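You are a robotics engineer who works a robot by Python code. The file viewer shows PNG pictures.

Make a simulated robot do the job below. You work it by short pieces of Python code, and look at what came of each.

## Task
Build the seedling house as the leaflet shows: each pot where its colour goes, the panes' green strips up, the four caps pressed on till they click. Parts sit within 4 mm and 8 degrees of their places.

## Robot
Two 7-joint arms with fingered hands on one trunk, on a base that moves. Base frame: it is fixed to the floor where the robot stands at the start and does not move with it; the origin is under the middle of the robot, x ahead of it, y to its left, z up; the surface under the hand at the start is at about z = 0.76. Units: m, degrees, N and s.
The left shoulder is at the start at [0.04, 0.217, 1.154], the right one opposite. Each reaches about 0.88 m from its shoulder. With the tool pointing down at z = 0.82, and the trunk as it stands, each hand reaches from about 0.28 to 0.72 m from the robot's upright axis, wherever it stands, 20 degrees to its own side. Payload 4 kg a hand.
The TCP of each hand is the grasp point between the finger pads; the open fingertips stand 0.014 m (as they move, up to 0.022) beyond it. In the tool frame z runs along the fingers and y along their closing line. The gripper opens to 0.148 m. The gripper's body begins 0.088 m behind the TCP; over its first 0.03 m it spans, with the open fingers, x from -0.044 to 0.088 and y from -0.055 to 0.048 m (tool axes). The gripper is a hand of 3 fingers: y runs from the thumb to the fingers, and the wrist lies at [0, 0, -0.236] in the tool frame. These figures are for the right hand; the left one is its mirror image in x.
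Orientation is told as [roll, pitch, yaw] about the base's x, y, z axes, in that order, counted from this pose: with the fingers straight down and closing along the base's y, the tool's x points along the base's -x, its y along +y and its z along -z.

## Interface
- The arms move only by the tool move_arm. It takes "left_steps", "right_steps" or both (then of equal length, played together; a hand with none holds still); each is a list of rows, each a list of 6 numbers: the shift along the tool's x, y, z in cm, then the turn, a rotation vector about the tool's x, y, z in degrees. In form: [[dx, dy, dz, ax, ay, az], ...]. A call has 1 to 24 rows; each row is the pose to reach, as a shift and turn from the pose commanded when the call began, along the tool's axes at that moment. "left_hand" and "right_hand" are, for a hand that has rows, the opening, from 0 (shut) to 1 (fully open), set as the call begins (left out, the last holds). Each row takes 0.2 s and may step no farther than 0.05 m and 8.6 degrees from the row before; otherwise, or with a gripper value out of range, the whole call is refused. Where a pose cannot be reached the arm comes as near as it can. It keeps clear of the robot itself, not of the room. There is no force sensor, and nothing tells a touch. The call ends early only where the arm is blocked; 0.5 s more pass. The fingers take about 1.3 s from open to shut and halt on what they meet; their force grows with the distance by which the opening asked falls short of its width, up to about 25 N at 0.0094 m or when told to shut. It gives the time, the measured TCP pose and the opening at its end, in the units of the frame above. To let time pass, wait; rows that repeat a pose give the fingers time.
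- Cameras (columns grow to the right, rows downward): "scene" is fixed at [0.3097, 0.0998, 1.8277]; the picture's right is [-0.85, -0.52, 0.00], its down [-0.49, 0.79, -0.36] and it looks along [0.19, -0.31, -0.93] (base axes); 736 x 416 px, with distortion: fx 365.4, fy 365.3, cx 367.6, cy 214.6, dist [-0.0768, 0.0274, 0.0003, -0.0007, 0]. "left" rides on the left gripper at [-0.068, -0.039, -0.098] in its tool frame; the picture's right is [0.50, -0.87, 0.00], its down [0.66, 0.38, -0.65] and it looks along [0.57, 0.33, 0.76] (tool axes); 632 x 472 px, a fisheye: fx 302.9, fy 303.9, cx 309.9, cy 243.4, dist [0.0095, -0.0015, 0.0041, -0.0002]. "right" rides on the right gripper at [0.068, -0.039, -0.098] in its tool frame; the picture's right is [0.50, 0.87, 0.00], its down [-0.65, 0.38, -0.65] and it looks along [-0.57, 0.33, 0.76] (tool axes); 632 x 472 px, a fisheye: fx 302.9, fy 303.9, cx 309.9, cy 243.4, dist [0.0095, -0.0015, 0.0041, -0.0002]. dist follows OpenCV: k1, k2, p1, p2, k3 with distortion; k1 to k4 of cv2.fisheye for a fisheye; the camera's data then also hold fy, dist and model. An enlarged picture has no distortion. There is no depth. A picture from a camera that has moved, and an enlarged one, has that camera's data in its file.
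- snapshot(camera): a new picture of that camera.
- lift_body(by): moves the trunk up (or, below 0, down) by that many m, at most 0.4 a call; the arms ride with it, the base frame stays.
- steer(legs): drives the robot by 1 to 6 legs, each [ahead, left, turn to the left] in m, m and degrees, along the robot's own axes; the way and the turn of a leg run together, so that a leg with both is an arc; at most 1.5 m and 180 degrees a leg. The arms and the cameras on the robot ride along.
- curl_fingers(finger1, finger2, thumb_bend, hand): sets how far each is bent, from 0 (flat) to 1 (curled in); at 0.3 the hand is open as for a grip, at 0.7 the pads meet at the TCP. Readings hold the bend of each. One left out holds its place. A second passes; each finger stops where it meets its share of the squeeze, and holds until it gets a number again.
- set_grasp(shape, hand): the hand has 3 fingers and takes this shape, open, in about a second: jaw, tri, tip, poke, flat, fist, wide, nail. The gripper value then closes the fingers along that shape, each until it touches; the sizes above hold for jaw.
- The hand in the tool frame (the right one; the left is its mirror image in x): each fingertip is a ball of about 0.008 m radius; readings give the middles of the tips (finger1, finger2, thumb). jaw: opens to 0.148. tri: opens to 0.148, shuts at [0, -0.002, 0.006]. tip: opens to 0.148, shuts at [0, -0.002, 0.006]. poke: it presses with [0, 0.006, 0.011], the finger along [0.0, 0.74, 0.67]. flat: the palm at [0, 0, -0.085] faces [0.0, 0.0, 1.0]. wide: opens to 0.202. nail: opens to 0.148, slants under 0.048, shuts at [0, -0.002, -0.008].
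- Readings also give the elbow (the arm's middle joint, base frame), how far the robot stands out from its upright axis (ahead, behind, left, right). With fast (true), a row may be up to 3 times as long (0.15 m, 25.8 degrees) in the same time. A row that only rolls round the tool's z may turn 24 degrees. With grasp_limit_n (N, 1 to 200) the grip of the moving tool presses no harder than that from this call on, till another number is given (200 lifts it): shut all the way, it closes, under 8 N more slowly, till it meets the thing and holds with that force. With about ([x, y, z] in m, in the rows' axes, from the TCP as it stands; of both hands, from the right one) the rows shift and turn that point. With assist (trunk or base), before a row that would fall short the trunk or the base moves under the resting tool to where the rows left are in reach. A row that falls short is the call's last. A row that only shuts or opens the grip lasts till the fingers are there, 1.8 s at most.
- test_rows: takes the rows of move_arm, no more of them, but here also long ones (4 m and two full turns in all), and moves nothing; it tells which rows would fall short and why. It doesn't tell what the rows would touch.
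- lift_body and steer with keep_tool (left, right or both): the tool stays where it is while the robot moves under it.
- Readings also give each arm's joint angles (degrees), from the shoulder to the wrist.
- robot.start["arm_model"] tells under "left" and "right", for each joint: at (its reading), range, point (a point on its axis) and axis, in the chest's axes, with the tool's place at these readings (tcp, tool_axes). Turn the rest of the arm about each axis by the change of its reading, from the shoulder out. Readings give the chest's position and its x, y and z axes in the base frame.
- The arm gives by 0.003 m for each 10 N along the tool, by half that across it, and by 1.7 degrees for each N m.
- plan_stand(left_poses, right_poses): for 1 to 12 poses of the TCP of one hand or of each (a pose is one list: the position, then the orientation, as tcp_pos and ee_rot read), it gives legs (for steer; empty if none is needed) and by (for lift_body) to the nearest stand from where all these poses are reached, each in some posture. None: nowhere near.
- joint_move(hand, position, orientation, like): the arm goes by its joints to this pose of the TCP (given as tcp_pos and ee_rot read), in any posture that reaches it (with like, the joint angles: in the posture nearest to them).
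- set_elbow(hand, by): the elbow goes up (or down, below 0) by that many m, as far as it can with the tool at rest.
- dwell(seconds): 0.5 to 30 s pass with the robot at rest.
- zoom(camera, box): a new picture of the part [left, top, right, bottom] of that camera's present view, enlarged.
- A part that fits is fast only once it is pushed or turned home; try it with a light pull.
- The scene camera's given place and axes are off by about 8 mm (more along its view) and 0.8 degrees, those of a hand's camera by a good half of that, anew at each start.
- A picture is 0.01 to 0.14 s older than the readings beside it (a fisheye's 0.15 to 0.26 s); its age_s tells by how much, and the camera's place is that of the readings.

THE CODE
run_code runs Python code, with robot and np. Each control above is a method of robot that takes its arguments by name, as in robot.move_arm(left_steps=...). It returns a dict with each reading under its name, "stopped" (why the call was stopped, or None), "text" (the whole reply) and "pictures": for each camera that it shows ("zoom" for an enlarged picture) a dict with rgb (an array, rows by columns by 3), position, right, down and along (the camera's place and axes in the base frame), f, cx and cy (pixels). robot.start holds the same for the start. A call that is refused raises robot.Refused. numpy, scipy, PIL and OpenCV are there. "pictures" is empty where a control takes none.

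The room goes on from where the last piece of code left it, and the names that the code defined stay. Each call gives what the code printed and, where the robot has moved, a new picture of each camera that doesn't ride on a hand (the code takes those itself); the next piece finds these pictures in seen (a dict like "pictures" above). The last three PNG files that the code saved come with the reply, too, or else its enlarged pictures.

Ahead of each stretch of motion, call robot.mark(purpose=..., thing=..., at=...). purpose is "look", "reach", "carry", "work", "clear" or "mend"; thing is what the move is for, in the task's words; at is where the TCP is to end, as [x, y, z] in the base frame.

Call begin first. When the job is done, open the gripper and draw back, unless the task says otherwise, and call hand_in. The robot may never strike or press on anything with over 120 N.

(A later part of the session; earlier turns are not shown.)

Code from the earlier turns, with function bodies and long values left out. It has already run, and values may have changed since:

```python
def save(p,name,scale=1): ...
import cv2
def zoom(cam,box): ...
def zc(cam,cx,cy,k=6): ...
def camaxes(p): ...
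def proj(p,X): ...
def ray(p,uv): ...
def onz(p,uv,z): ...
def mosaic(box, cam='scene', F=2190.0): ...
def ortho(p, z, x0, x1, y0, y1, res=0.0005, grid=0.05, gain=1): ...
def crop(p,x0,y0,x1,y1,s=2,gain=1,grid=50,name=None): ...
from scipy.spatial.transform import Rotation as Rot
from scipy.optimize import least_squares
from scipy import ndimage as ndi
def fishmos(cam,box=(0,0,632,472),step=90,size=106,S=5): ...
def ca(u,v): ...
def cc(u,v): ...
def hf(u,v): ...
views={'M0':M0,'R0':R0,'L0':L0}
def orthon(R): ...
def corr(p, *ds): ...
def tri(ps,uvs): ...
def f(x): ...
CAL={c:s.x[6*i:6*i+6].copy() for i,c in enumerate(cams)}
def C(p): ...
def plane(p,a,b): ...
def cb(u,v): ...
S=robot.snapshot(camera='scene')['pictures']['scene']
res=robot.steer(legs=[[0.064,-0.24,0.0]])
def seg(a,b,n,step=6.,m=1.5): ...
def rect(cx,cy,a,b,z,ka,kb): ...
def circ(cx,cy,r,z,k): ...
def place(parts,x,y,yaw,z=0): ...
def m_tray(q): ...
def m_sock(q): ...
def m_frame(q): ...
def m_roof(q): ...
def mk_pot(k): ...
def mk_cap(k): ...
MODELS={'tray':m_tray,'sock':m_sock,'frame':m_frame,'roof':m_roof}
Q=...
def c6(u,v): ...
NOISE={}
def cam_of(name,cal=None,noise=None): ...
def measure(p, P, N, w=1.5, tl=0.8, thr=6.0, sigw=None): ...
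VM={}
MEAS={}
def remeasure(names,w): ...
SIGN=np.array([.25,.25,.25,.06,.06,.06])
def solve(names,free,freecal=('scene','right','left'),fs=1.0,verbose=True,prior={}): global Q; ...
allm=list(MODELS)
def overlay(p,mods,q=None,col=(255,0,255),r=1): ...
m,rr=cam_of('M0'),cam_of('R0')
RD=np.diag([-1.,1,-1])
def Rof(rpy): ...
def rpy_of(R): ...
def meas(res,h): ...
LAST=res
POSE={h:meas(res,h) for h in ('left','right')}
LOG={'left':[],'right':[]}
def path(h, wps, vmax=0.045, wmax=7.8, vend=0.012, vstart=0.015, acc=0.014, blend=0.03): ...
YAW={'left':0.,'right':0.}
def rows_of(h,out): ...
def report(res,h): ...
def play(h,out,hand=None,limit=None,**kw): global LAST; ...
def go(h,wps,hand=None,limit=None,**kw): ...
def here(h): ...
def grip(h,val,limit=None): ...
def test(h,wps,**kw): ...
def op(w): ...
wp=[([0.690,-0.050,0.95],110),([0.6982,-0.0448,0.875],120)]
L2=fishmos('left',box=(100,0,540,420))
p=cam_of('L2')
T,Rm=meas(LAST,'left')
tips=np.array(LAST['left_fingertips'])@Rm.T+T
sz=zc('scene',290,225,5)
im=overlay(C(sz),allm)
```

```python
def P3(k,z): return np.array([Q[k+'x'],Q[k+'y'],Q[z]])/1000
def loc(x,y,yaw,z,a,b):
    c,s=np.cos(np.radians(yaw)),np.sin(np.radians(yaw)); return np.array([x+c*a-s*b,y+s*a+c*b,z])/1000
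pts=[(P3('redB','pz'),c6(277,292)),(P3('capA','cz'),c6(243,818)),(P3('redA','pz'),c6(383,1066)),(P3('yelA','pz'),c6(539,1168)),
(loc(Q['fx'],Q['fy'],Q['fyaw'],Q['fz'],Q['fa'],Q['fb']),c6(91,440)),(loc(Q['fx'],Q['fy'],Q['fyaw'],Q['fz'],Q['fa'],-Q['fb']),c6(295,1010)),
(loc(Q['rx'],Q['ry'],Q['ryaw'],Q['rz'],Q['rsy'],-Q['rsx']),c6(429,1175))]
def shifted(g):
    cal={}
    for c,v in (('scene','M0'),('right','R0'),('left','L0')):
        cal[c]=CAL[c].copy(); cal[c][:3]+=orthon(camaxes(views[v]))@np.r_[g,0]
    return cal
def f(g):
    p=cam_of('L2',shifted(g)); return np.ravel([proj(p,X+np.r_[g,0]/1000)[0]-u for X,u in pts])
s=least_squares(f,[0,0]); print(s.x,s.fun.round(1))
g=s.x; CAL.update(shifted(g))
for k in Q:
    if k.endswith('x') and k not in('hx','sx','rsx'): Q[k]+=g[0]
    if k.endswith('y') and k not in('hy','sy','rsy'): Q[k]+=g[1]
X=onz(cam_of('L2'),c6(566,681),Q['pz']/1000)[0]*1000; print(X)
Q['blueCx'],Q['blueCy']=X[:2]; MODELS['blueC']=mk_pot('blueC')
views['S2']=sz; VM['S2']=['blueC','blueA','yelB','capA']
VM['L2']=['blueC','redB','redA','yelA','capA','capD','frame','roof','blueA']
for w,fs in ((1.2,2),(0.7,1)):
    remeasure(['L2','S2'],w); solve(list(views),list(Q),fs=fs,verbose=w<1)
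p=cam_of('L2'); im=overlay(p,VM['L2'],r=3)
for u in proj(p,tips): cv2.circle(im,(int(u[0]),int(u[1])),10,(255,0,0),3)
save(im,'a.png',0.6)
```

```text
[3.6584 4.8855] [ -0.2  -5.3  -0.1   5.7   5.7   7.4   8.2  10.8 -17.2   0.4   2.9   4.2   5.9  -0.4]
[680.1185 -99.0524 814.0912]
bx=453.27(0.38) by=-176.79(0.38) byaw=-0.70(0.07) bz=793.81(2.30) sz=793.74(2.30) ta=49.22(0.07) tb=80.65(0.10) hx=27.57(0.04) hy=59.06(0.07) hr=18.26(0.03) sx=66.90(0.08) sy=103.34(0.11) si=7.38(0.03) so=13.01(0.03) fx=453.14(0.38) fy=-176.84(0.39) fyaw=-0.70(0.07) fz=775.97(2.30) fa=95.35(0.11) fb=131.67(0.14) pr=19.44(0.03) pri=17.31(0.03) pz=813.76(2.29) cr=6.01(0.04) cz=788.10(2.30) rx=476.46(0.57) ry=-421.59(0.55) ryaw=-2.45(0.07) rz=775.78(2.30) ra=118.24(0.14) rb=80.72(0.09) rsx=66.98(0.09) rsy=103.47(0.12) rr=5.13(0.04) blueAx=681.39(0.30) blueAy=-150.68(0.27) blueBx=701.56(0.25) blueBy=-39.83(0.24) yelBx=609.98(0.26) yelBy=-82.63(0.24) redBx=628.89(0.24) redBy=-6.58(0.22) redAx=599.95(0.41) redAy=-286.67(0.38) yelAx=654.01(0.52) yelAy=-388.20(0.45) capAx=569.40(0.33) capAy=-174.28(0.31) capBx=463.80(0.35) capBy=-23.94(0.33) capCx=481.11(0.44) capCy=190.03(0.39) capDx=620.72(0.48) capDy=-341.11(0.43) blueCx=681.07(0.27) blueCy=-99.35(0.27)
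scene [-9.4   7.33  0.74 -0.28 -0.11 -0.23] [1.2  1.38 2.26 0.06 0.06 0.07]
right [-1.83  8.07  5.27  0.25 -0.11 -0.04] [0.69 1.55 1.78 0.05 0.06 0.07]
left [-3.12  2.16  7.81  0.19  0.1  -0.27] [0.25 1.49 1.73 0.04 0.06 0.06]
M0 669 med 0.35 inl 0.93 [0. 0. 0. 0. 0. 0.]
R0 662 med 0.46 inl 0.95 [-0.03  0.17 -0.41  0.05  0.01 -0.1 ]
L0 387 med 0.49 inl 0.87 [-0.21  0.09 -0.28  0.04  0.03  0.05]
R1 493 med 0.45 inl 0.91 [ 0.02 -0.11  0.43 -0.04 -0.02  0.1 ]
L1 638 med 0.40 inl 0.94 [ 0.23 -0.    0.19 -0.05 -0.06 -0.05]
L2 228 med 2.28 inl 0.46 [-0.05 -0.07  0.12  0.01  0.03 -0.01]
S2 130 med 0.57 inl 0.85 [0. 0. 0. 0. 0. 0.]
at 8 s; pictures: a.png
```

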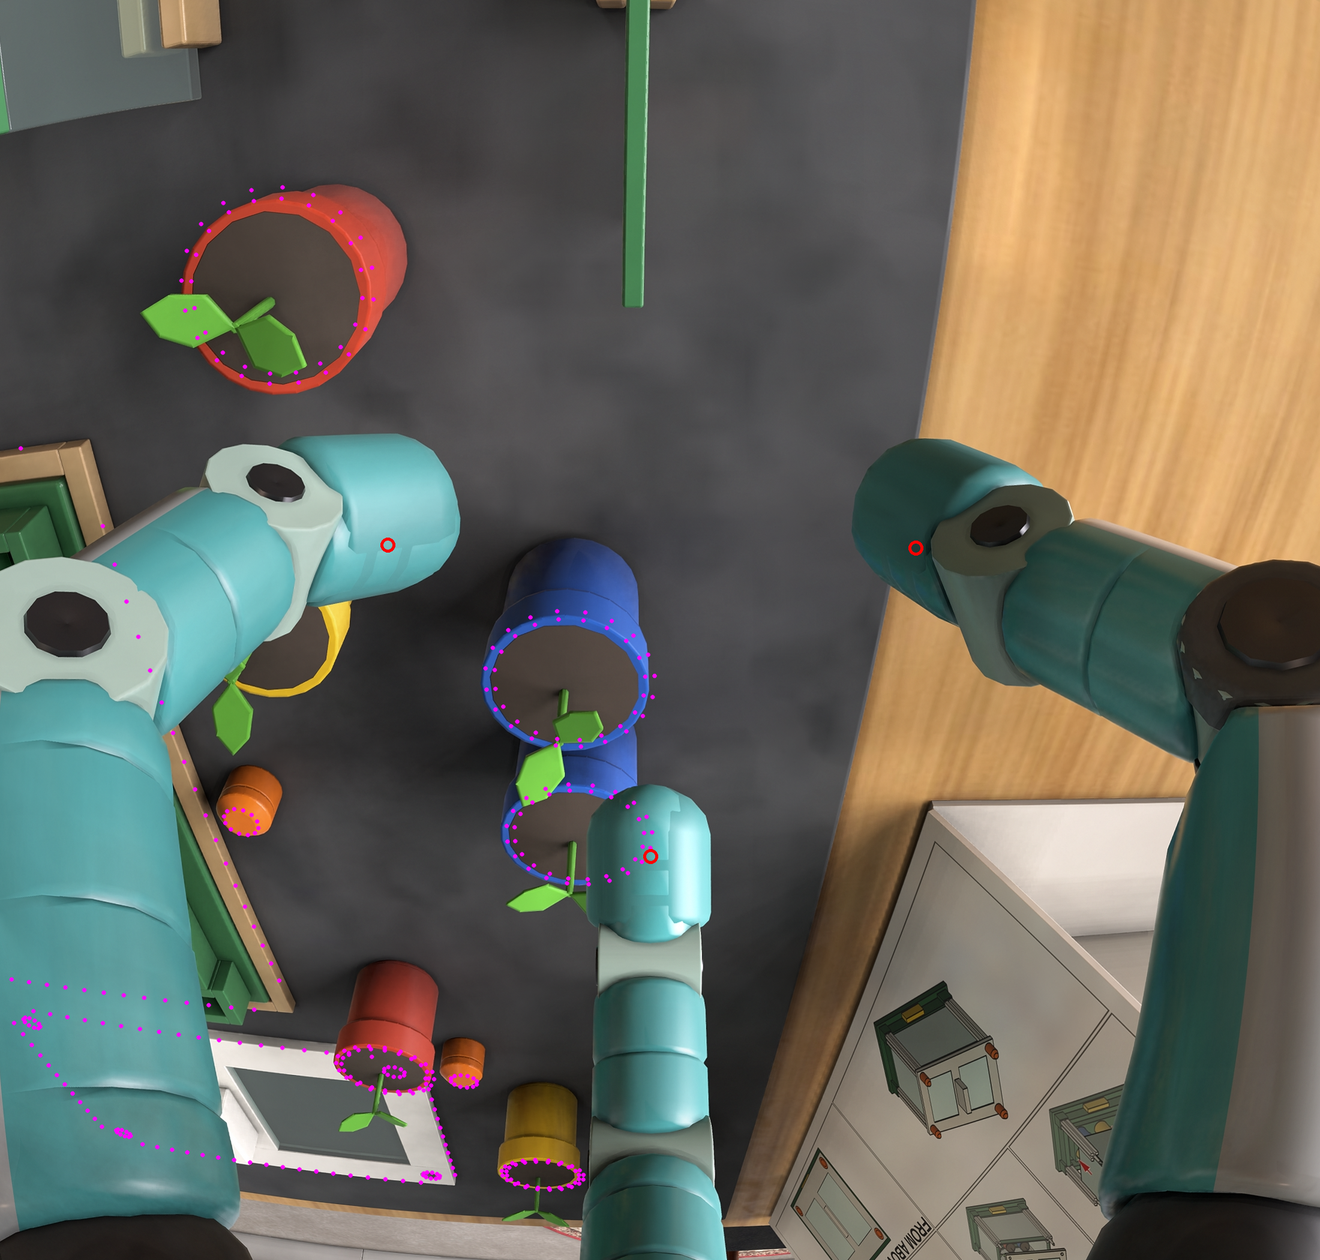

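```python
POL={'tray':np.r_[-np.ones(40),np.ones(96)],'sock':np.tile(np.r_[np.ones(12),np.zeros(16)],4),'frame':-np.ones(64),'roof':np.r_[-np.ones(60),np.ones(40)]}
for k in MODELS:
    if k[:3] in('blu','red','yel'): POL[k]=np.r_[-np.ones(20),np.ones(20)]
def fingermask(rgb):
    r,g,b=[rgb[...,i].astype(float) for i in range(3)]
    return (g>r*1.25+4)&(b>r*1.25+4)&(np.abs(g-b)<0.22*np.maximum(g,b))
def measure(p,P,N,w=1.5,tl=0.8,thr=4.,sigw=None,pol=None):
    H,W=p['rgb'].shape[:2]
    c=(P-np.array(p['position']))@camaxes(p).T
    u0=proj(p,P); T=np.cross(N,[0,0,1.]) if N.shape[1]==3 else N[:,3:]; Nn=N[:,:3]
    un=proj(p,P+Nn*1e-3)-u0; ut=proj(p,P+T*1e-3)-u0
    tn=ut/np.maximum(np.linalg.norm(ut,axis=1),1e-9)[:,None]; nn=np.c_[-tn[:,1],tn[:,0]]; sc=(nn*un).sum(1); nn*=np.sign(sc)[:,None]
    ppm=p['f']/np.linalg.norm(c,axis=1)/1000
    ok=(c[:,2]>0.01)&(u0[:,0]>8)&(u0[:,0]<W-8)&(u0[:,1]>8)&(u0[:,1]<H-8)
    idx=np.where(ok)[0]
    if len(idx)==0: return None
    K=61; s=np.linspace(-1,1,K); half=np.maximum(w*ppm[idx],2.5)+1.5
    tt=np.linspace(-1,1,7)
    UV=u0[idx,None,None,:]+nn[idx,None,None,:]*(s[None,:,None,None]*half[:,None,None,None])+ut[idx,None,None,:]*(tt[None,None,:,None]*tl)
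    im=cv2.remap(p['rgb'],UV[...,0].reshape(len(idx),-1).astype(np.float32),UV[...,1].reshape(len(idx),-1).astype(np.float32),cv2.INTER_CUBIC).reshape(len(idx),K,7,3).astype(float).mean(2)
    fm=fingermask(im).mean(1)
    out=[]
    for a,i in enumerate(idx):
        if fm[a]>0.3: continue
        dpx=half[a]*2/(K-1); gg=ndi.gaussian_filter1d(im[a],max(0.8/dpx,1),axis=0,order=1,mode='nearest')/dpx; g=np.linalg.norm(gg,axis=1)
        gw=g*np.exp(-0.5*(s/(sigw or 0.7))**2)
        pk=[j for j in range(2,K-2) if g[j]>=g[j-1] and g[j]>g[j+1]]
        if pol is not None and pol[i]!=0: pk=[j for j in pk if gg[j][np.argmax(np.abs(gg[j]))]*pol[i]>0]
        if not pk: continue
        j=max(pk,key=lambda j:gw[j])
        if g[j]<thr: continue
        d=0.5*(g[j-1]-g[j+1])/(g[j-1]-2*g[j]+g[j+1]); off=(j+d-(K-1)/2)*dpx
        out.append((i,*(u0[i]+nn[i]*off),*nn[i],ppm[i]))
    return np.array(out) if out else None
def remeasure(names,w):
    for v in names:
        p=cam_of(v);MEAS[v]={}
        for k in VM[v]:
            P,N=MODELS[k](Q); o=measure(p,P,N,w,pol=POL.get(k))
            if o is not None and len(o)>=4: MEAS[v][k]=o
def alignview(v,ws=(3,2,1,0.6),loose=10,verbose=True):
    # fit only this view's own pose offset against the known parts
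    for w in ws:
        remeasure([v],w);ks=list(MEAS[v])
        X=np.vstack([MODELS[k](Q)[0][MEAS[v][k][:,0].astype(int)] for k in ks]);o=np.vstack([MEAS[v][k] for k in ks])
        def f(d):
            p=corr(views[v],CAL[views[v]['cam']],d); return np.r_[((proj(p,X)-o[:,1:3])*o[:,3:5]).sum(1)/np.hypot(0.5,0.12*o[:,5]),d/SIGN/loose]
        s=least_squares(f,NOISE.get(v,np.zeros(6)),loss='cauchy',f_scale=max(1,w*1.5),x_scale=SIGN); NOISE[v]=s.x
    if verbose: print(v,'offset',s.x.round(2),'n',len(X),'med %.2f inl %.2f'%(np.median(abs(s.fun[:-6])),np.mean(abs(s.fun[:-6])<2)))
alignview('L2')
for w,fs in ((0.8,3),(0.7,1)):
    remeasure(list(views),w); solve(list(views),list(Q),fs=fs,verbose=fs==1)
```

```text
L2 offset [ 0.86 -0.34 -3.52  0.14  0.2  -0.07] n 256 med 0.84 inl 0.80
bx=452.68(0.37) by=-179.28(0.38) byaw=-0.67(0.07) bz=792.16(2.29) sz=792.09(2.29) ta=49.38(0.07) tb=80.95(0.10) hx=27.66(0.04) hy=59.27(0.07) hr=18.32(0.03) sx=67.14(0.08) sy=103.72(0.11) si=7.41(0.03) so=13.05(0.03) fx=452.55(0.37) fy=-179.34(0.38) fyaw=-0.68(0.07) fz=774.14(2.30) fa=95.71(0.10) fb=132.17(0.14) pr=19.57(0.03) pri=17.35(0.03) pz=812.01(2.29) cr=6.01(0.04) cz=786.45(2.30) rx=476.01(0.57) ry=-424.93(0.54) ryaw=-2.44(0.07) rz=774.24(2.30) ra=118.57(0.13) rb=81.00(0.09) rsx=67.22(0.09) rsy=103.79(0.12) rr=5.14(0.04) blueAx=681.58(0.29) blueAy=-152.91(0.26) blueBx=701.79(0.24) blueBy=-41.67(0.23) yelBx=609.94(0.25) yelBy=-84.70(0.24) redBx=628.87(0.23) redBy=-8.39(0.21) redAx=599.96(0.41) redAy=-289.48(0.37) yelAx=654.18(0.51) yelAy=-391.32(0.44) capAx=569.23(0.32) capAy=-176.70(0.31) capBx=463.13(0.33) capBy=-25.86(0.33) capCx=480.36(0.43) capCy=189.03(0.38) capDx=620.78(0.47) capDy=-344.21(0.42) blueCx=681.54(0.25) blueCy=-101.58(0.25)
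scene [-8.46  5.95 -0.91 -0.28 -0.07 -0.27] [1.18 1.37 2.26 0.06 0.06 0.07]
right [-4.62  6.39  4.01  0.28 -0.08 -0.05] [0.69 1.54 1.78 0.05 0.06 0.07]
left [-1.46  1.8   6.96  0.24  0.12 -0.32] [0.23 1.49 1.72 0.04 0.06 0.06]
M0 664 med 0.33 inl 0.94 [0. 0. 0. 0. 0. 0.]
R0 658 med 0.42 inl 0.96 [ 0.18  0.24 -0.36  0.06  0.03 -0.1 ]
L0 386 med 0.51 inl 0.87 [-0.39  0.1  -0.05  0.   -0.01  0.06]
R1 474 med 0.42 inl 0.95 [-0.21 -0.2   0.38 -0.05 -0.04  0.1 ]
L1 640 med 0.43 inl 0.94 [ 0.41 -0.39  0.43 -0.04 -0.06  0.  ]
L2 257 med 0.57 inl 0.84 [-0.03  0.3  -0.35  0.04  0.07 -0.08]
S2 129 med 0.44 inl 0.91 [0. 0. 0. 0. 0. 0.]
at 8 s; pictures: none, as the robot has not moved
```

```python
p=cam_of('L2'); T,Rm=meas(LAST,'left')
def totool(X,T=None,Rm=None): return (np.array(X)-T)@Rm
o=totool(p['position'],T,Rm); print('cam in tool',o*1000)
for nm,ang,uvs in (('thumb',-90,[(1000,525),(1282,615)]),('f',150,[(277,482),(66,623)])):
    e=np.array([np.cos(np.radians(ang)),np.sin(np.radians(ang)),0]); n=np.cross([0,0,1],e); n*=np.sign(n@o)
    for uv in uvs:
        d=ray(p,c6(*uv))[0]@Rm; X=o+d*(0.0105-o@n)/(d@n); print(nm,'r %.1f z %.1f'%(X@e*1000,X[2]*1000))
# table height from pot foot
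print(onz(p,[c6(565,538)],0.763),onz(p,[c6(565,538)],0.760))
for h in LOG['left']: print(h)
test('left',[([0.6815,-0.1016,0.868],170),([0.6815,-0.1016,0.809],170)])
```

```text
cam in tool [-64.4448 -35.7872 -93.8174]
thumb r 48.7 z -13.8
thumb r 65.5 z -41.7
f r 51.5 z -7.5
f r 59.7 z -40.2
[[ 0.6793 -0.0889  0.763 ]] [[ 0.6791 -0.0905  0.76  ]]
(array([  0.6982,  -0.0448,   0.885 ,   0.    ,   0.    , 120.    ]), array([  0.6977,  -0.0463,   0.8853,  -0.2   ,  -0.1   , 119.9   ]), 0.0597)
10 every row is in reach
left fingertips at the last pose, as now bent (base frame): [[0.645, -0.115, 0.803], [0.71, -0.126, 0.803], [0.687, -0.065, 0.803]]
at 8 s; pictures: scene
```

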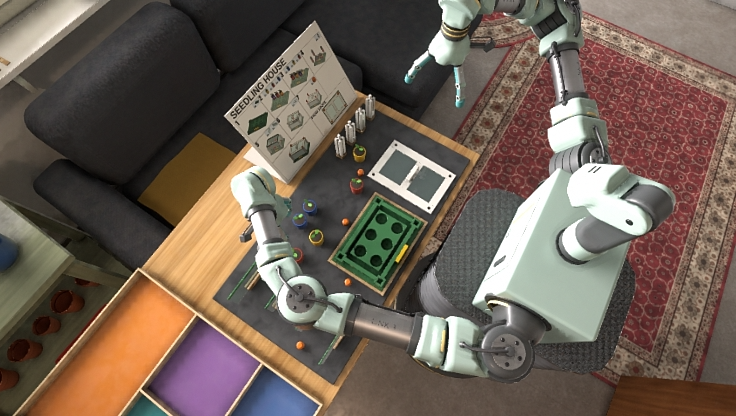

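```python
def rebase(h,a=0.5,ar=0.3):
    p,R=meas(LAST,h);p0,R0_=POSE[h]
    POSE[h]=(p0+a*(p-p0),Rot.from_rotvec(ar*Rot.from_matrix(R@R0_.T).as_rotvec()).as_matrix()@R0_)
rebase('left',0.9,0.5); rebase('right',0.9,0.5)
def go(h,wps,hand=None,limit=None,learn=0.5,**kw):
    r=play(h,path(h,wps,**kw),hand,limit)
    if learn: rebase(h,learn,learn*0.6)
    return r
NV=[10]
def look(cam,box,mods=None,name=None,**kw):
    if cam=='scene': v=zoom('scene',box); v['cam']='scene'
    else: v=fishmos(cam,box=box,**kw); v['tool']=meas(LAST,cam)
    NV[0]+=1; n=name or cam[0].upper()+str(NV[0]); views[n]=v; VM[n]=mods or []; return n
def sbox(X,k=6):
    u=proj(C(dict(S,cam='scene')),X)[0]; w=736/k/2;h=416/k/2
    u=[np.clip(u[0],w,736-w),np.clip(u[1],h,416-h)]
    return [round(u[0]-w),round(u[1]-h),round(u[0]+w),round(u[1]+h)]
robot.mark(purpose='reach',thing='blue pot',at=[0.6815,-0.1016,0.811])
go('left',[([0.6815,-0.1016,0.868],168),([0.6815,-0.1016,0.811],170)],hand=op(0.056),blend=0.015,vend=0.008)
n=look('left',(180,100,440,380),['blueC']); print(n)
save(overlay(cam_of(n),['blueC','blueA','yelB','capA'],r=3),'a.png',0.7)
```

```text
left t=10.1 tcp [ 0.6805 -0.1001  0.8106] [-0.3, 0.1, 170.1] err mm [-1.   1.5 -0.4] deg [ 0.28 -0.15  0.1 ] w 0.0554 stopped: None
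L11
at 10 s; pictures: scene, a.png
```

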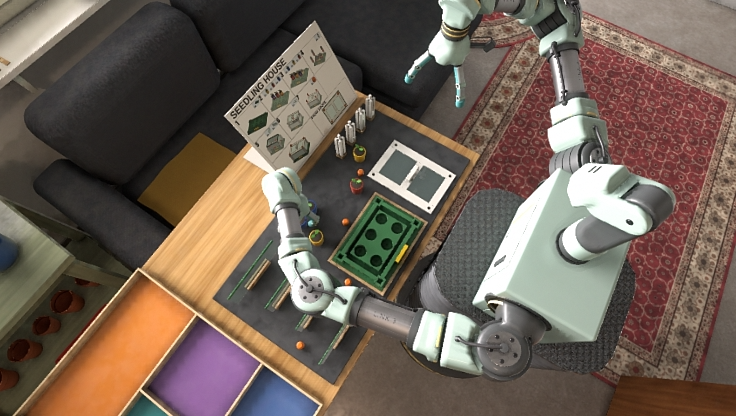

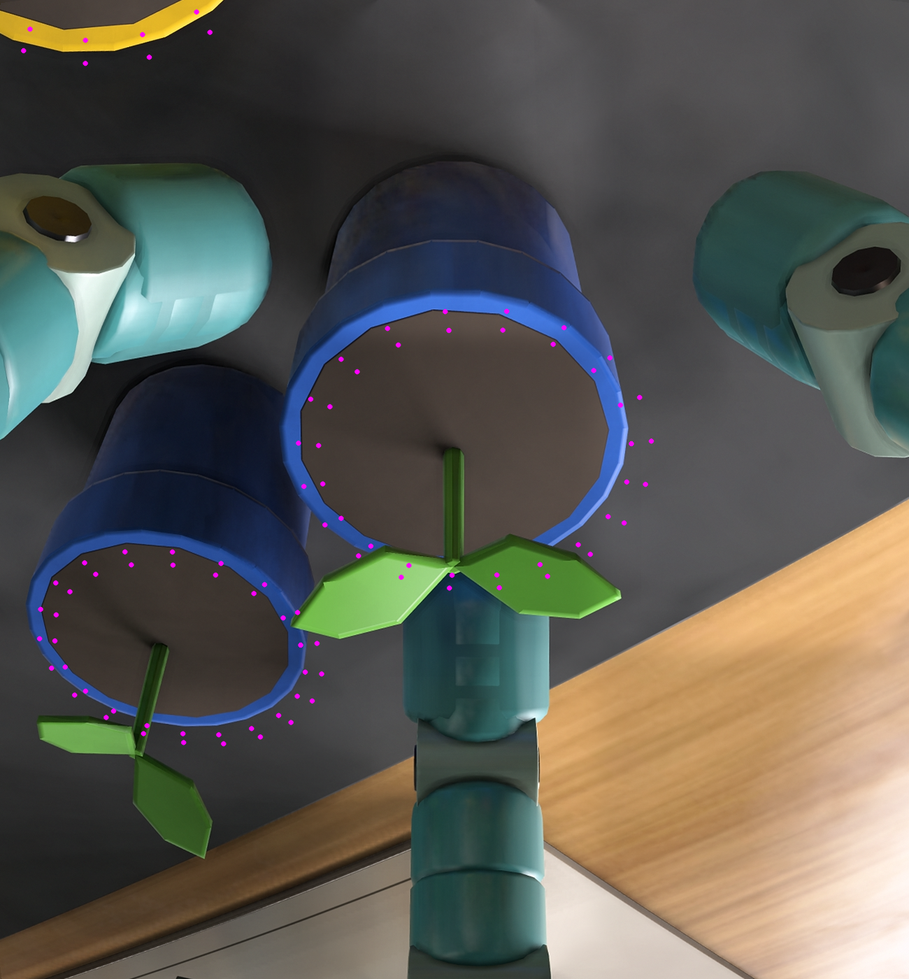

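```python
n=look('left',(20,0,620,400),['blueC','blueA','yelB','capA','frame','sock','tray','redA','yelA','capD','roof','redB'],name='L3')
del views['L11']
NOISE['L3']=np.array([2.3,2.3,0,0,0,0.])
alignview('L3',ws=(2,1.5,1,.6))
save(overlay(cam_of(n),VM[n],r=3),'a.png',0.5)
print(LAST['text'])
```

```text
L3 offset [ 2.08  2.67 -2.19  0.2   0.13 -0.13] n 223 med 0.62 inl 0.81
time_s: 10.1
left_tcp_pos: [0.6805, -0.1001, 0.8106]
left_ee_rot: [-0.3, 0.1, 170.1]
left_width: 0.0554
left_shape: jaw
left_bend: [0.55, 0.55, 0.55]
left_fingertips: [[-0.031, 0.0183, 0.0057], [0.0306, 0.0177, 0.0061], [-0.0003, -0.0354, 0.0066]]
left_joint angles: [78.3, 16.7, -85.9, 59.8, -133.2, 103.1, 90.9]
left_elbow: [0.4507, 0.0518, 1.0826]
right_tcp_pos: [0.4881, -0.5429, 1.1043]
right_ee_rot: [0.0, 0.1, 0.2]
right_width: 0.1478
right_shape: jaw
right_bend: [0.3, 0.3, 0.3]
right_fingertips: [[0.0718, 0.0408, 0.006], [-0.071, 0.0413, 0.0061], [0.0004, -0.0818, 0.006]]
right_joint angles: [110.8, 57.9, -82.5, 107.7, -125.1, 140.8, 89.5]
right_elbow: [0.3088, -0.7547, 1.2305]
left joints allow a turn about the tool's z of: [270.0, -90.0]
trunk travel left (down, up): [-0.32, 0.185]
robot x, y, heading: [0.0645, -0.2444, 0.4]
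stands out: [0.68, 0.276, 0.379, 0.564]
chest position: [0.0676, -0.2277, 1.1506]
chest axes: [[1.0, 0.0032, -0.0047], [-0.0032, 0.9999, -0.0132], [0.0047, 0.0132, 0.9999]]
at 10 s; pictures: a.png
```

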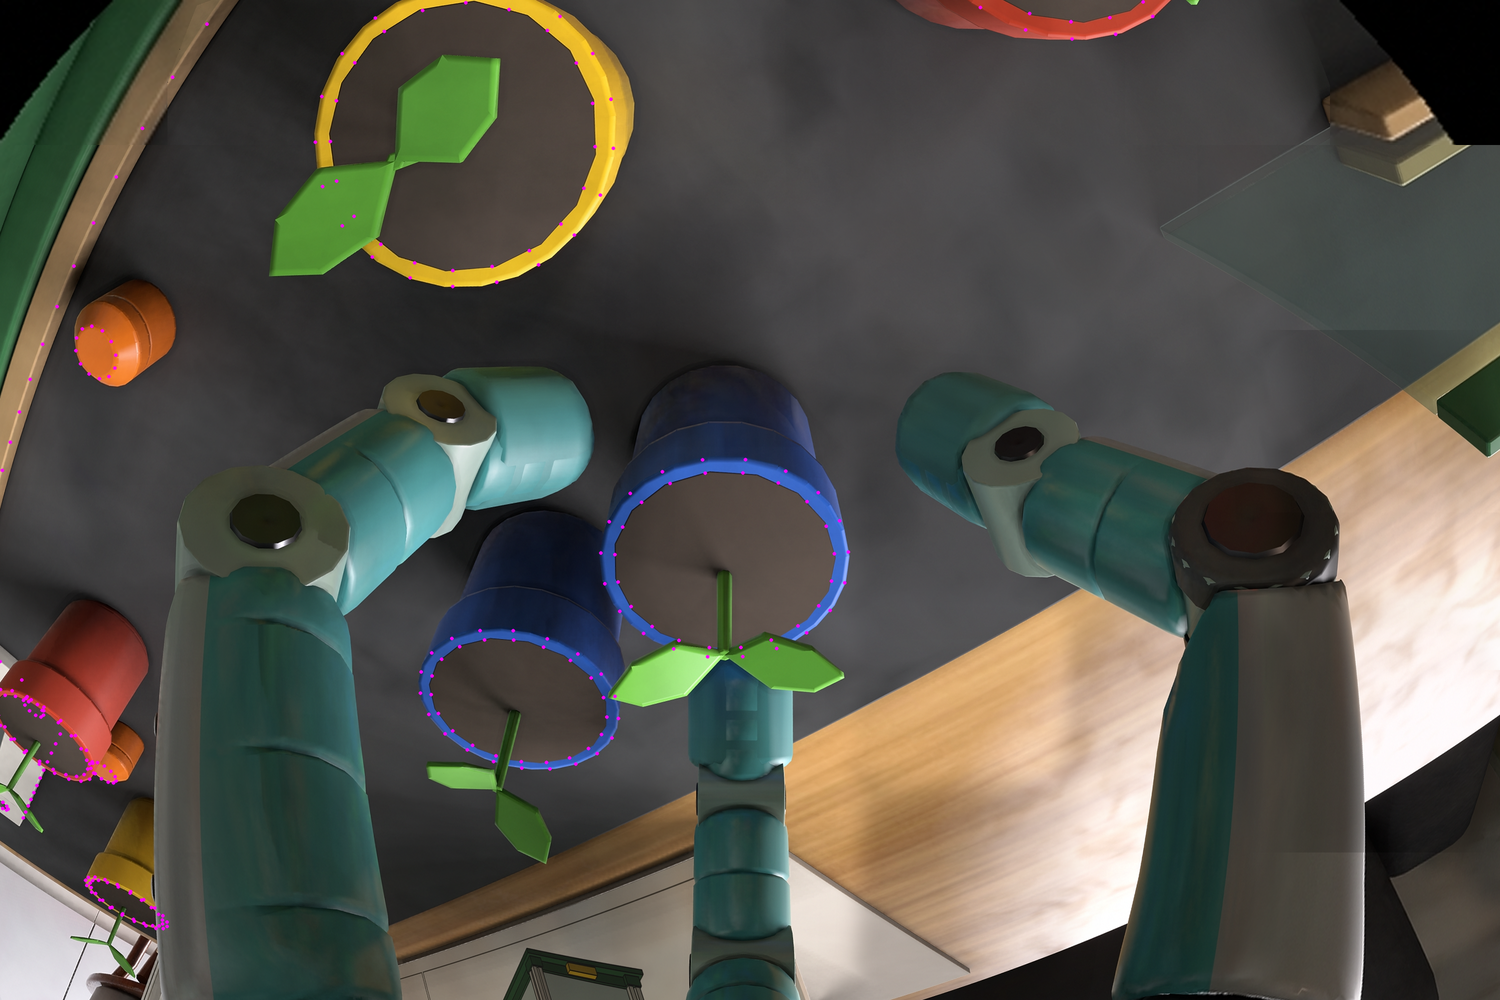

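```python
AM=robot.start['arm_model']
def fk(h,ang,chest_p=None,chest_ax=None):
    m=AM[h];R=np.eye(3);t=np.zeros(3)
    for a0,a,pt,ax in zip(m['at'],ang,m['point'],m['axis']):
        ax=np.array(ax)/np.linalg.norm(ax);Rj=Rot.from_rotvec(np.radians(a-a0)*ax).as_matrix();pt=np.array(pt)
        t=t+R@(pt-Rj@pt);R=R@Rj
    p=R@np.array(m['tcp'])+t;Rt=R@np.array(m['tool_axes']).T
    if chest_p is not None:
        A=orthon(np.array(chest_ax)).T;p=A@p+chest_p;Rt=A@Rt
    return p,Rt
def chk(res):
    for h in('left','right'):
        p,R=fk(h,res[h+'_joint angles'],np.array(res['chest position']),res['chest axes']);pm,Rm=meas(res,h)
        print(h,((pm-p)*1000).round(1),np.degrees(Rot.from_matrix(Rm@R.T).as_rotvec()).round(2))
chk(robot.start);chk(res);chk(LAST)
p,R=fk('left',[88.6,21.6,-92.3,58.8,-124.0,105.6,33.5],np.array([0.0677,-0.2275,1.1506]),[[1.0,0.0032,-0.0048],[-0.0032,0.9999,-0.0134],[0.0048,0.0134,0.9999]]);print((np.array([0.6977,-0.0463,0.8853])-p)*1000)
SIGN=np.array([1,1,1,.1,.1,.1])
for w,fs in ((0.8,2),(0.6,1)):
    remeasure(list(views),w); solve(list(views),list(Q),fs=fs,verbose=fs==1)
for v in NOISE: print(v,(orthon(camaxes(views[v])).T@NOISE[v][:3]).round(2))
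```

```text
left [ 5.1 -2.3 -2. ] [ 0.01  0.09 -0.12]
right [ 7.  -1.  -2.6] [ 0.05  0.31 -0.15]
left [ 4.8 -1.9 -2.4] [0.   0.21 0.1 ]
right [ 3.8 -0.6 -2.4] [0.02 0.2  0.04]
left [ 4.1 -0.3 -3.1] [0.13 0.18 0.02]
right [ 5.9 -1.8 -1.9] [ 0.03  0.27 -0.01]
[ 4.9944 -1.5185 -3.1086]
bx=450.81(0.80) by=-179.71(0.77) byaw=-0.86(0.14) bz=790.68(2.42) sz=790.62(2.42) ta=49.60(0.13) tb=81.31(0.21) hx=27.79(0.08) hy=59.54(0.15) hr=18.40(0.05) sx=67.43(0.17) sy=104.19(0.26) si=7.44(0.04) so=13.11(0.04) fx=450.68(0.80) fy=-179.76(0.77) fyaw=-0.86(0.14) fz=772.59(2.43) fa=96.12(0.24) fb=132.76(0.33) pr=19.69(0.05) pri=17.43(0.05) pz=810.64(2.40) cr=6.03(0.04) cz=784.95(2.42) rx=473.47(1.14) ry=-426.50(1.15) ryaw=-2.62(0.14) rz=772.62(2.43) ra=119.07(0.30) rb=81.33(0.21) rsx=67.48(0.18) rsy=104.21(0.27) rr=5.16(0.04) blueAx=680.75(0.59) blueAy=-154.07(0.59) blueBx=701.45(0.54) blueBy=-42.35(0.54) yelBx=609.06(0.54) yelBy=-85.24(0.53) redBx=628.30(0.54) redBy=-8.63(0.53) redAx=598.32(0.80) redAy=-290.93(0.81) yelAx=652.43(0.98) yelAy=-393.38(1.01) capAx=567.88(0.65) capAy=-177.53(0.64) capBx=461.79(0.72) capBy=-25.64(0.69) capCx=479.82(0.89) capCy=190.10(0.90) capDx=619.03(0.90) capDy=-345.95(0.92) blueCx=680.97(0.55) blueCy=-102.56(0.55)
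scene [-7.41  6.82 -4.4  -0.27 -0.02 -0.08] [1.45 1.47 2.96 0.06 0.07 0.13]
right [-4.48  3.74  1.79  0.27 -0.16  0.11] [1.39 1.76 2.11 0.07 0.11 0.12]
left [-0.73  2.44  6.47  0.3   0.03 -0.2 ] [0.53 1.56 1.79 0.05 0.1  0.11]
M0 664 med 0.32 inl 0.94 [0. 0. 0. 0. 0. 0.]
R0 658 med 0.38 inl 0.95 [ 0.59  1.05 -0.24  0.08 -0.01 -0.11]
L0 386 med 0.47 inl 0.87 [-1.18  0.07  0.52 -0.02 -0.03  0.08]
R1 474 med 0.34 inl 0.95 [-1.09 -0.63  0.35 -0.05 -0.01  0.12]
L1 639 med 0.42 inl 0.93 [ 1.49 -0.88  0.6  -0.11 -0.13  0.  ]
L2 258 med 0.46 inl 0.83 [-0.87 -0.11  0.43  0.05  0.06 -0.02]
S2 129 med 0.40 inl 0.92 [0. 0. 0. 0. 0. 0.]
L3 222 med 0.60 inl 0.83 [ 0.47  1.19 -1.15  0.11  0.1  -0.08]
R0 [0.26 0.83 0.87]
L0 [ 0.24  1.22 -0.35]
R1 [ 0.33 -1.06 -0.68]
L1 [-0.5  -1.43 -1.03]
L2 [-0.87 -0.19 -0.4 ]
L3 [0.42 0.26 1.65]
at 10 s; pictures: none, as the robot has not moved
```

```python
def fit_generic(model,x0,vs,ws=(2,1,.6),pol=None,vis=None,prior=None,cams=None,thr=4.,verbose=True,tl=0.8):
    # model(x)->(P,N); vs: list of pictures with corrected cameras
    x=np.array(x0,float)
    for w in ws:
        P,N=model(x);ms=[]
        for p in vs:
            ok=np.ones(len(P),bool) if vis is None else vis(p,P,N)
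            ii=np.where(ok)[0]
            if len(ii)==0: continue
            o=measure(p,P[ii],N[ii],w,pol=None if pol is None else pol[ii],thr=thr,tl=tl)
            if o is not None: o[:,0]=ii[o[:,0].astype(int)]; ms.append((p,o))
        def f(x):
            P=model(x)[0]
            r=np.concatenate([((proj(p,P[o[:,0].astype(int)])-o[:,1:3])*o[:,3:5]).sum(1)/np.hypot(0.5,0.12*o[:,5]) for p,o in ms])
            return np.r_[r,(x-np.array(x0))/(np.array(prior) if prior is not None else 20)]
        s=least_squares(f,x,loss='cauchy',f_scale=max(1,w*1.5),diff_step=None,x_scale=1.0,jac=lambda x:np.array([(f(x+1e-3*e)-f(x))/1e-3 for e in np.eye(len(x))]).T);x=s.x
    r=s.fun[:-len(x)];sd=np.sqrt(np.diag(np.linalg.inv(s.jac.T@s.jac)))
    if verbose: print('fit',x.round(2),'sd',sd.round(2),'n',[len(o) for p,o in ms],'med %.2f inl %.2f'%(np.median(abs(r)),np.mean(abs(r)<2)))
    return x
def facing(p,P,N,c=0.35):
    d=np.array(p['position'])-P; d[:,2]=0; d/=np.linalg.norm(d,axis=1)[:,None]; return (d*N[:,:3]).sum(1)>c
def mfoot(x):
    a=[place([circ(0,0,x[0],0,48)],Q[k+'x'],Q[k+'y'],0,x[1]) for k in ('blueA','redA','yelA')]
    return np.vstack([b[0] for b in a]),np.vstack([b[1] for b in a])
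xf=fit_generic(mfoot,[17.3,762],[cam_of(v) for v in('M0','R0','R1','L3')],vis=facing,thr=2)
def mfloor(x): return place([circ(i*Q['hx'],j*Q['hy'],Q['hr'],0,32) for i in(-1,1) for j in(-1,0,1)],Q['bx'],Q['by'],Q['byaw'],x[0])
xh=fit_generic(mfloor,[772],[cam_of(v) for v in('L0','L1')],vis=lambda p,P,N:facing(p,P,-N,0.5),thr=1,ws=(2,1))
P=mfoot(xf)[0]; P2=place([circ(0,0,xf[0],0,48)],Q['blueCx'],Q['blueCy'],0,xf[1])[0]
save(overlay(cam_of('L3'),[P,P2],r=2)[600:1700,700:1900],'a.png')
save(overlay(cam_of('L1'),[mfloor(xh)[0]],r=1)[600:1100,950:1650],'b.png',2)
```

```text
fit [ 13.76 757.54] sd [0.15 0.3 ] n [55, 51, 54, 8] med 2.54 inl 0.39
fit [775.51] sd [0.04] n [57, 67] med 0.26 inl 0.92
at 10 s; pictures: a.png, b.png
```

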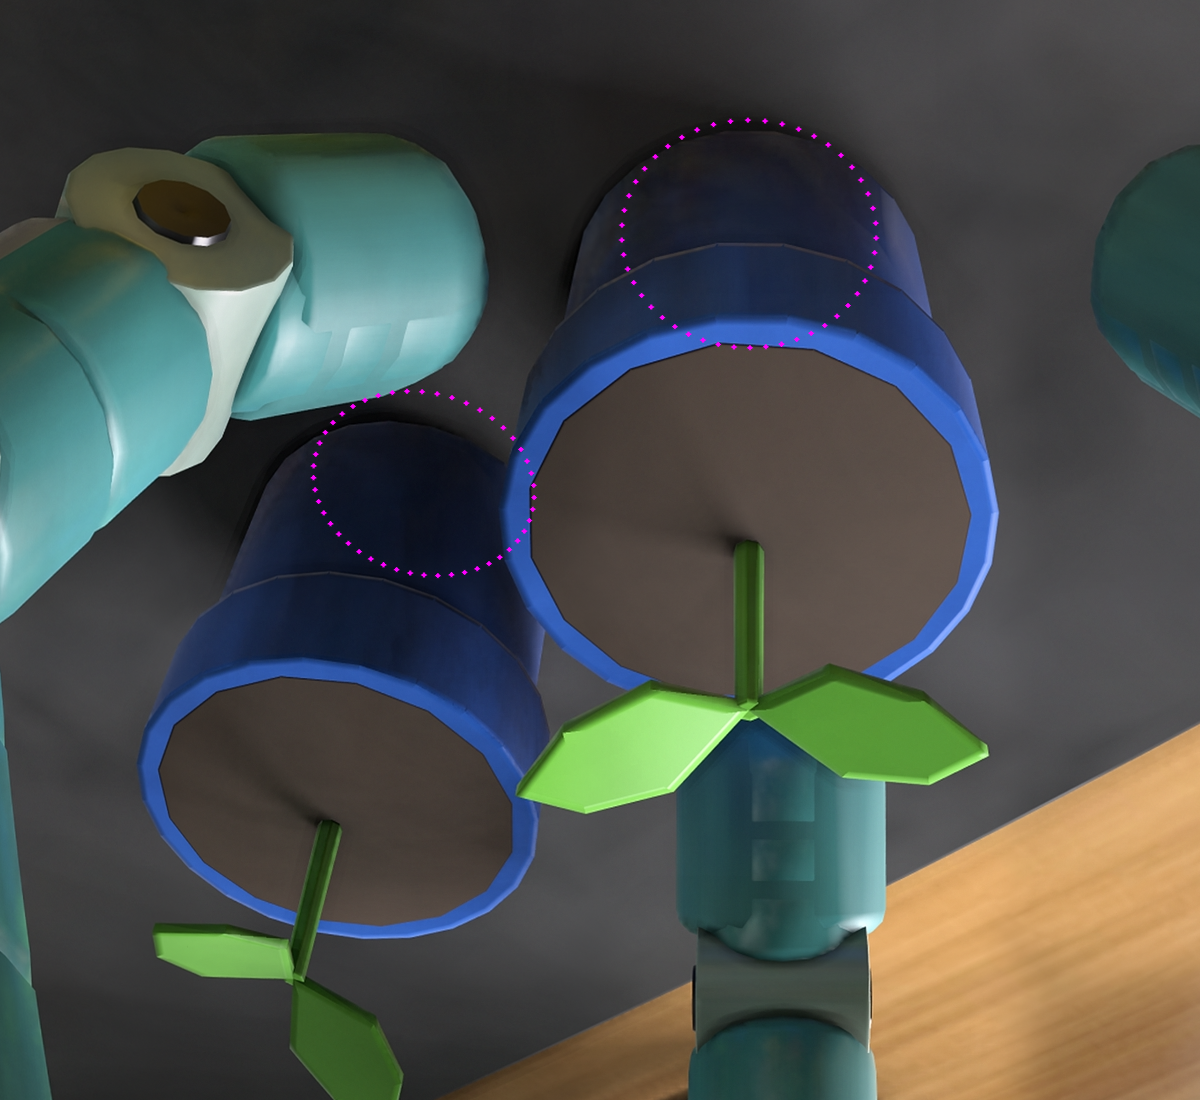

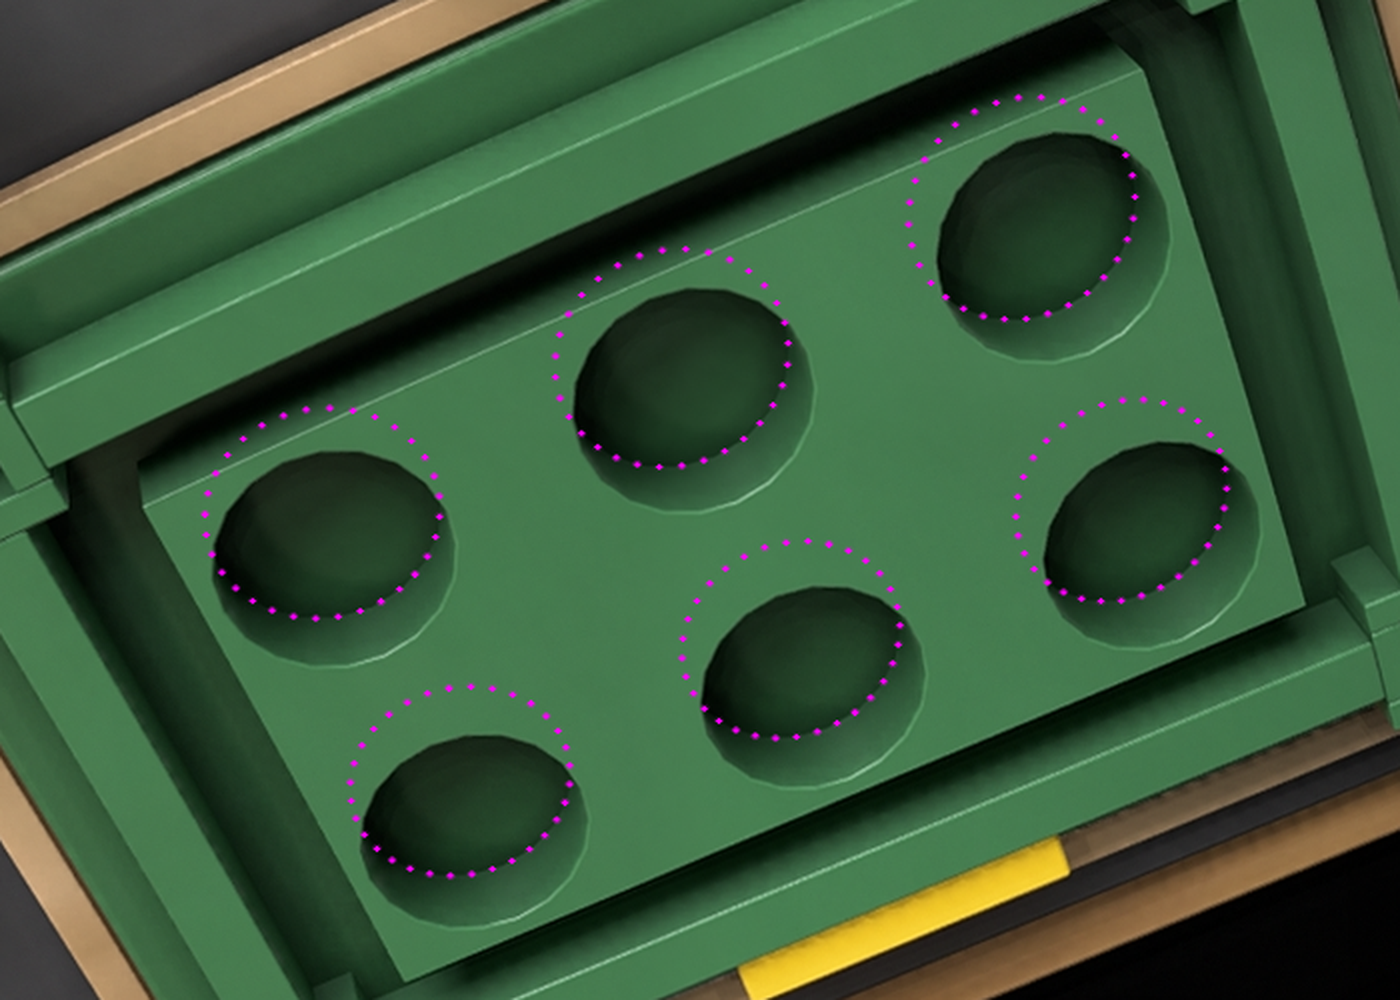

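```python
def mfoot(x):
    a=[place([circ(0,0,x[0],0,48)],Q[k+'x'],Q[k+'y'],0,x[1]) for k in ('blueA','redA','yelA')]
    return np.vstack([b[0] for b in a]),np.vstack([b[1] for b in a])
xf=fit_generic(mfoot,[17.3,768],[cam_of(v) for v in('M0','R0','R1','L3')],vis=lambda p,P,N:facing(p,P,N,0.1),thr=2,pol=-np.ones(144))
P=mfoot(xf)[0]; P2=place([circ(0,0,xf[0],0,48)],Q['blueCx'],Q['blueCy'],0,xf[1])[0]
P3_=place([circ(0,0,Q['pr'],0,48)],Q['blueCx'],Q['blueCy'],0,Q['pz']-12)[0]
im=overlay(cam_of('L3'),[P,P2,P3_],r=2)[600:1700,700:1900]
save(np.clip(im*1.6,0,255).astype(np.uint8),'a.png')
```

```text
fit [ 17.4  769.53] sd [0.05 0.08] n [63, 61, 65, 43] med 0.39 inl 0.86
at 10 s; pictures: a.png
```

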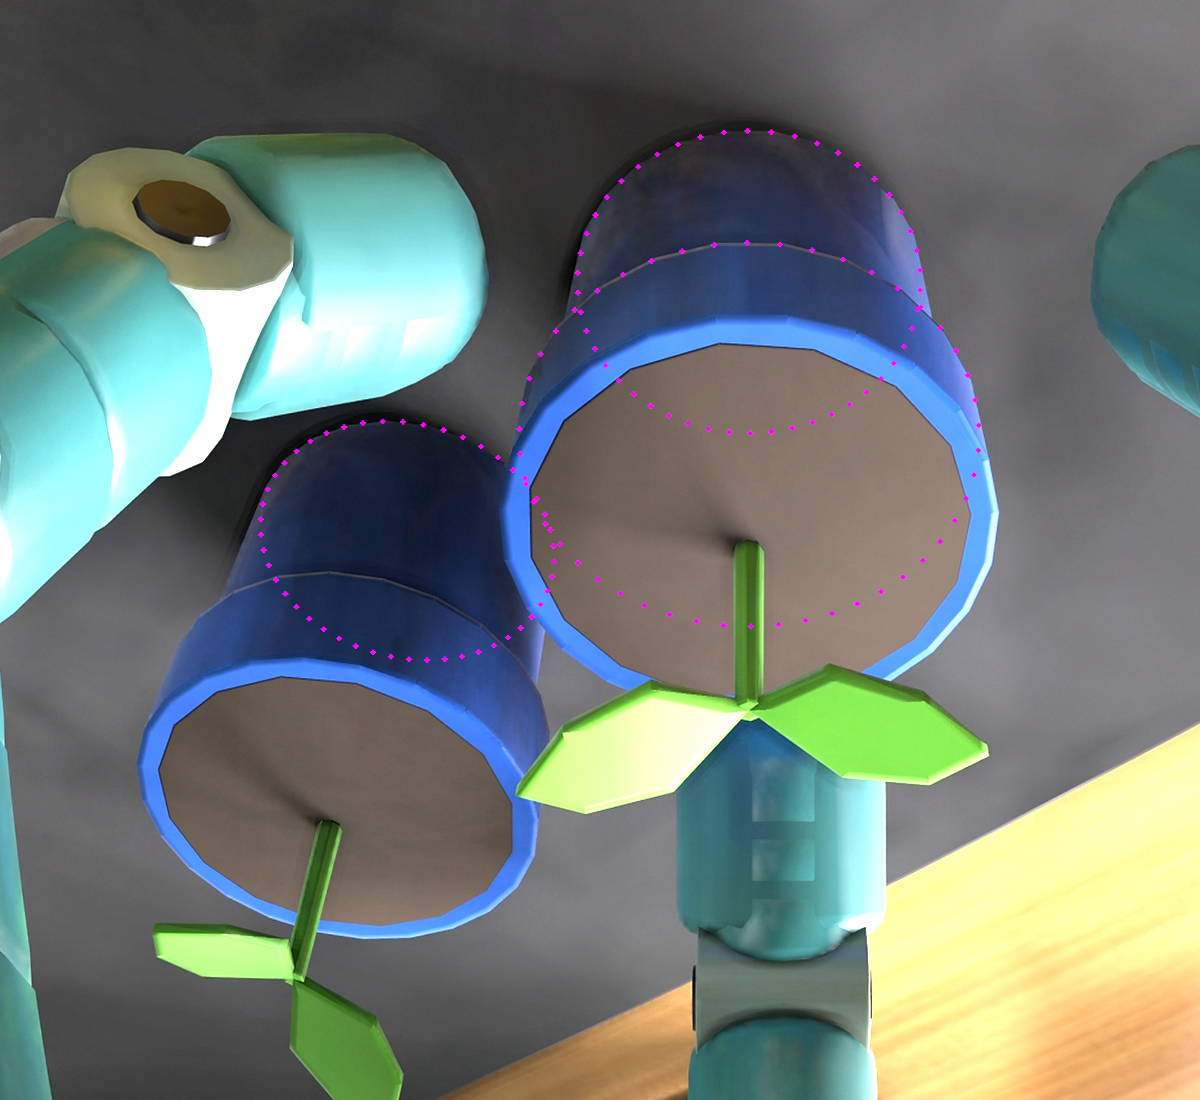

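```python
def rel(h,d,yaw=0):
    o=here(h); o[:3]+=np.array(d)/1000; o[5]+=yaw; return o
o=rel('left',[0,-2.5,-1.5])
play('left',np.array([o]*4),hand=0.0,limit=10)
print(LAST['left_fingertips'],LAST['left_bend'])
n=look('left',(200,140,420,350),name='tmp'); save(views[n],'a.png',0.8); del views['tmp']
```

```text
left t=11.3 tcp [ 0.681  -0.1045  0.8095] [-0.3, 0.1, 170.1] err mm [ 0.  -1.1  0.2] deg [ 0.19 -0.11  0.07] w 0.0354 stopped: None
[[-0.0213, 0.012, 0.0053], [0.0217, 0.012, 0.0053], [0.0, -0.0254, 0.0061]] [0.61, 0.61, 0.6]
at 11 s; pictures: scene, a.png
```

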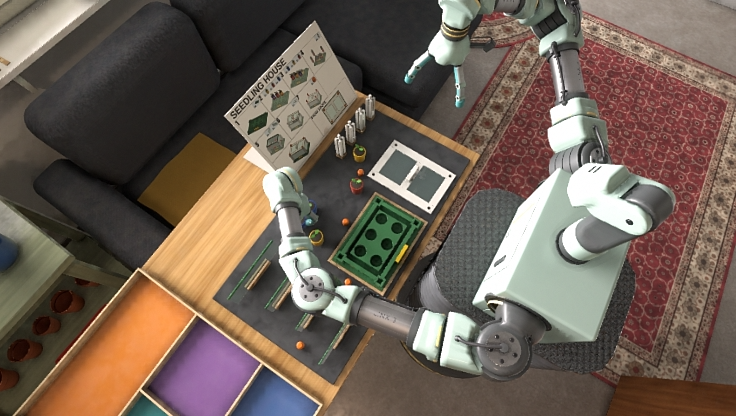

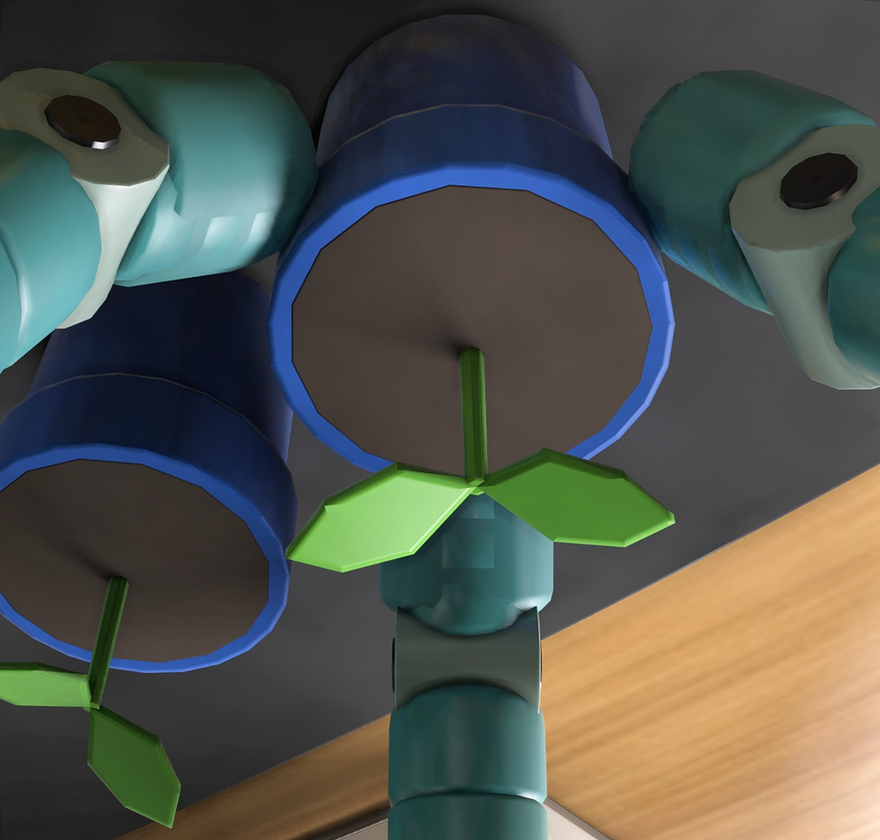

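```python
def go(h,wps,hand=None,limit=None,learn=0.3,**kw):
    out=path(h,wps,**kw); o2=out if len(out)<=24 else out[np.linspace(0,len(out)-1,24).astype(int)]
    t=robot.test_rows(**{h+'_steps':rows_of(h,o2)})['text']
    if 'every row is in reach' not in t: print(t); raise RuntimeError('not in reach')
    r=play(h,out,hand,limit)
    if learn: rebase(h,learn,learn*0.6)
    return r
def hole(i,j): return loc(Q['bx'],Q['by'],Q['byaw'],Q['bz'],i*Q['hx'],j*Q['hy'])
H=hole(1,1); p0=here('left')[:3]
robot.mark(purpose='carry',thing='blue pot',at=[H[0],H[1],0.821])
go('left',[([p0[0],p0[1],0.905],170),([H[0],H[1],0.905],160),([H[0],H[1],0.844],160)],blend=0.035,vend=0.008,vstart=0.01)
n=look('left',(60,0,560,380),['tray','sock','frame','roof','redA','yelA','capA','capD'],name='L4')
save(overlay(cam_of(n),VM[n],r=3),'a.png',0.6)
```

```text
left t=14.1 tcp [ 0.4784 -0.1204  0.8446] [0.0, -0.2, 160.0] err mm [-1.1  0.2  0.6] deg [ 0.07  0.19 -0.  ] w 0.0363 stopped: None
at 14 s; pictures: scene, a.png
```

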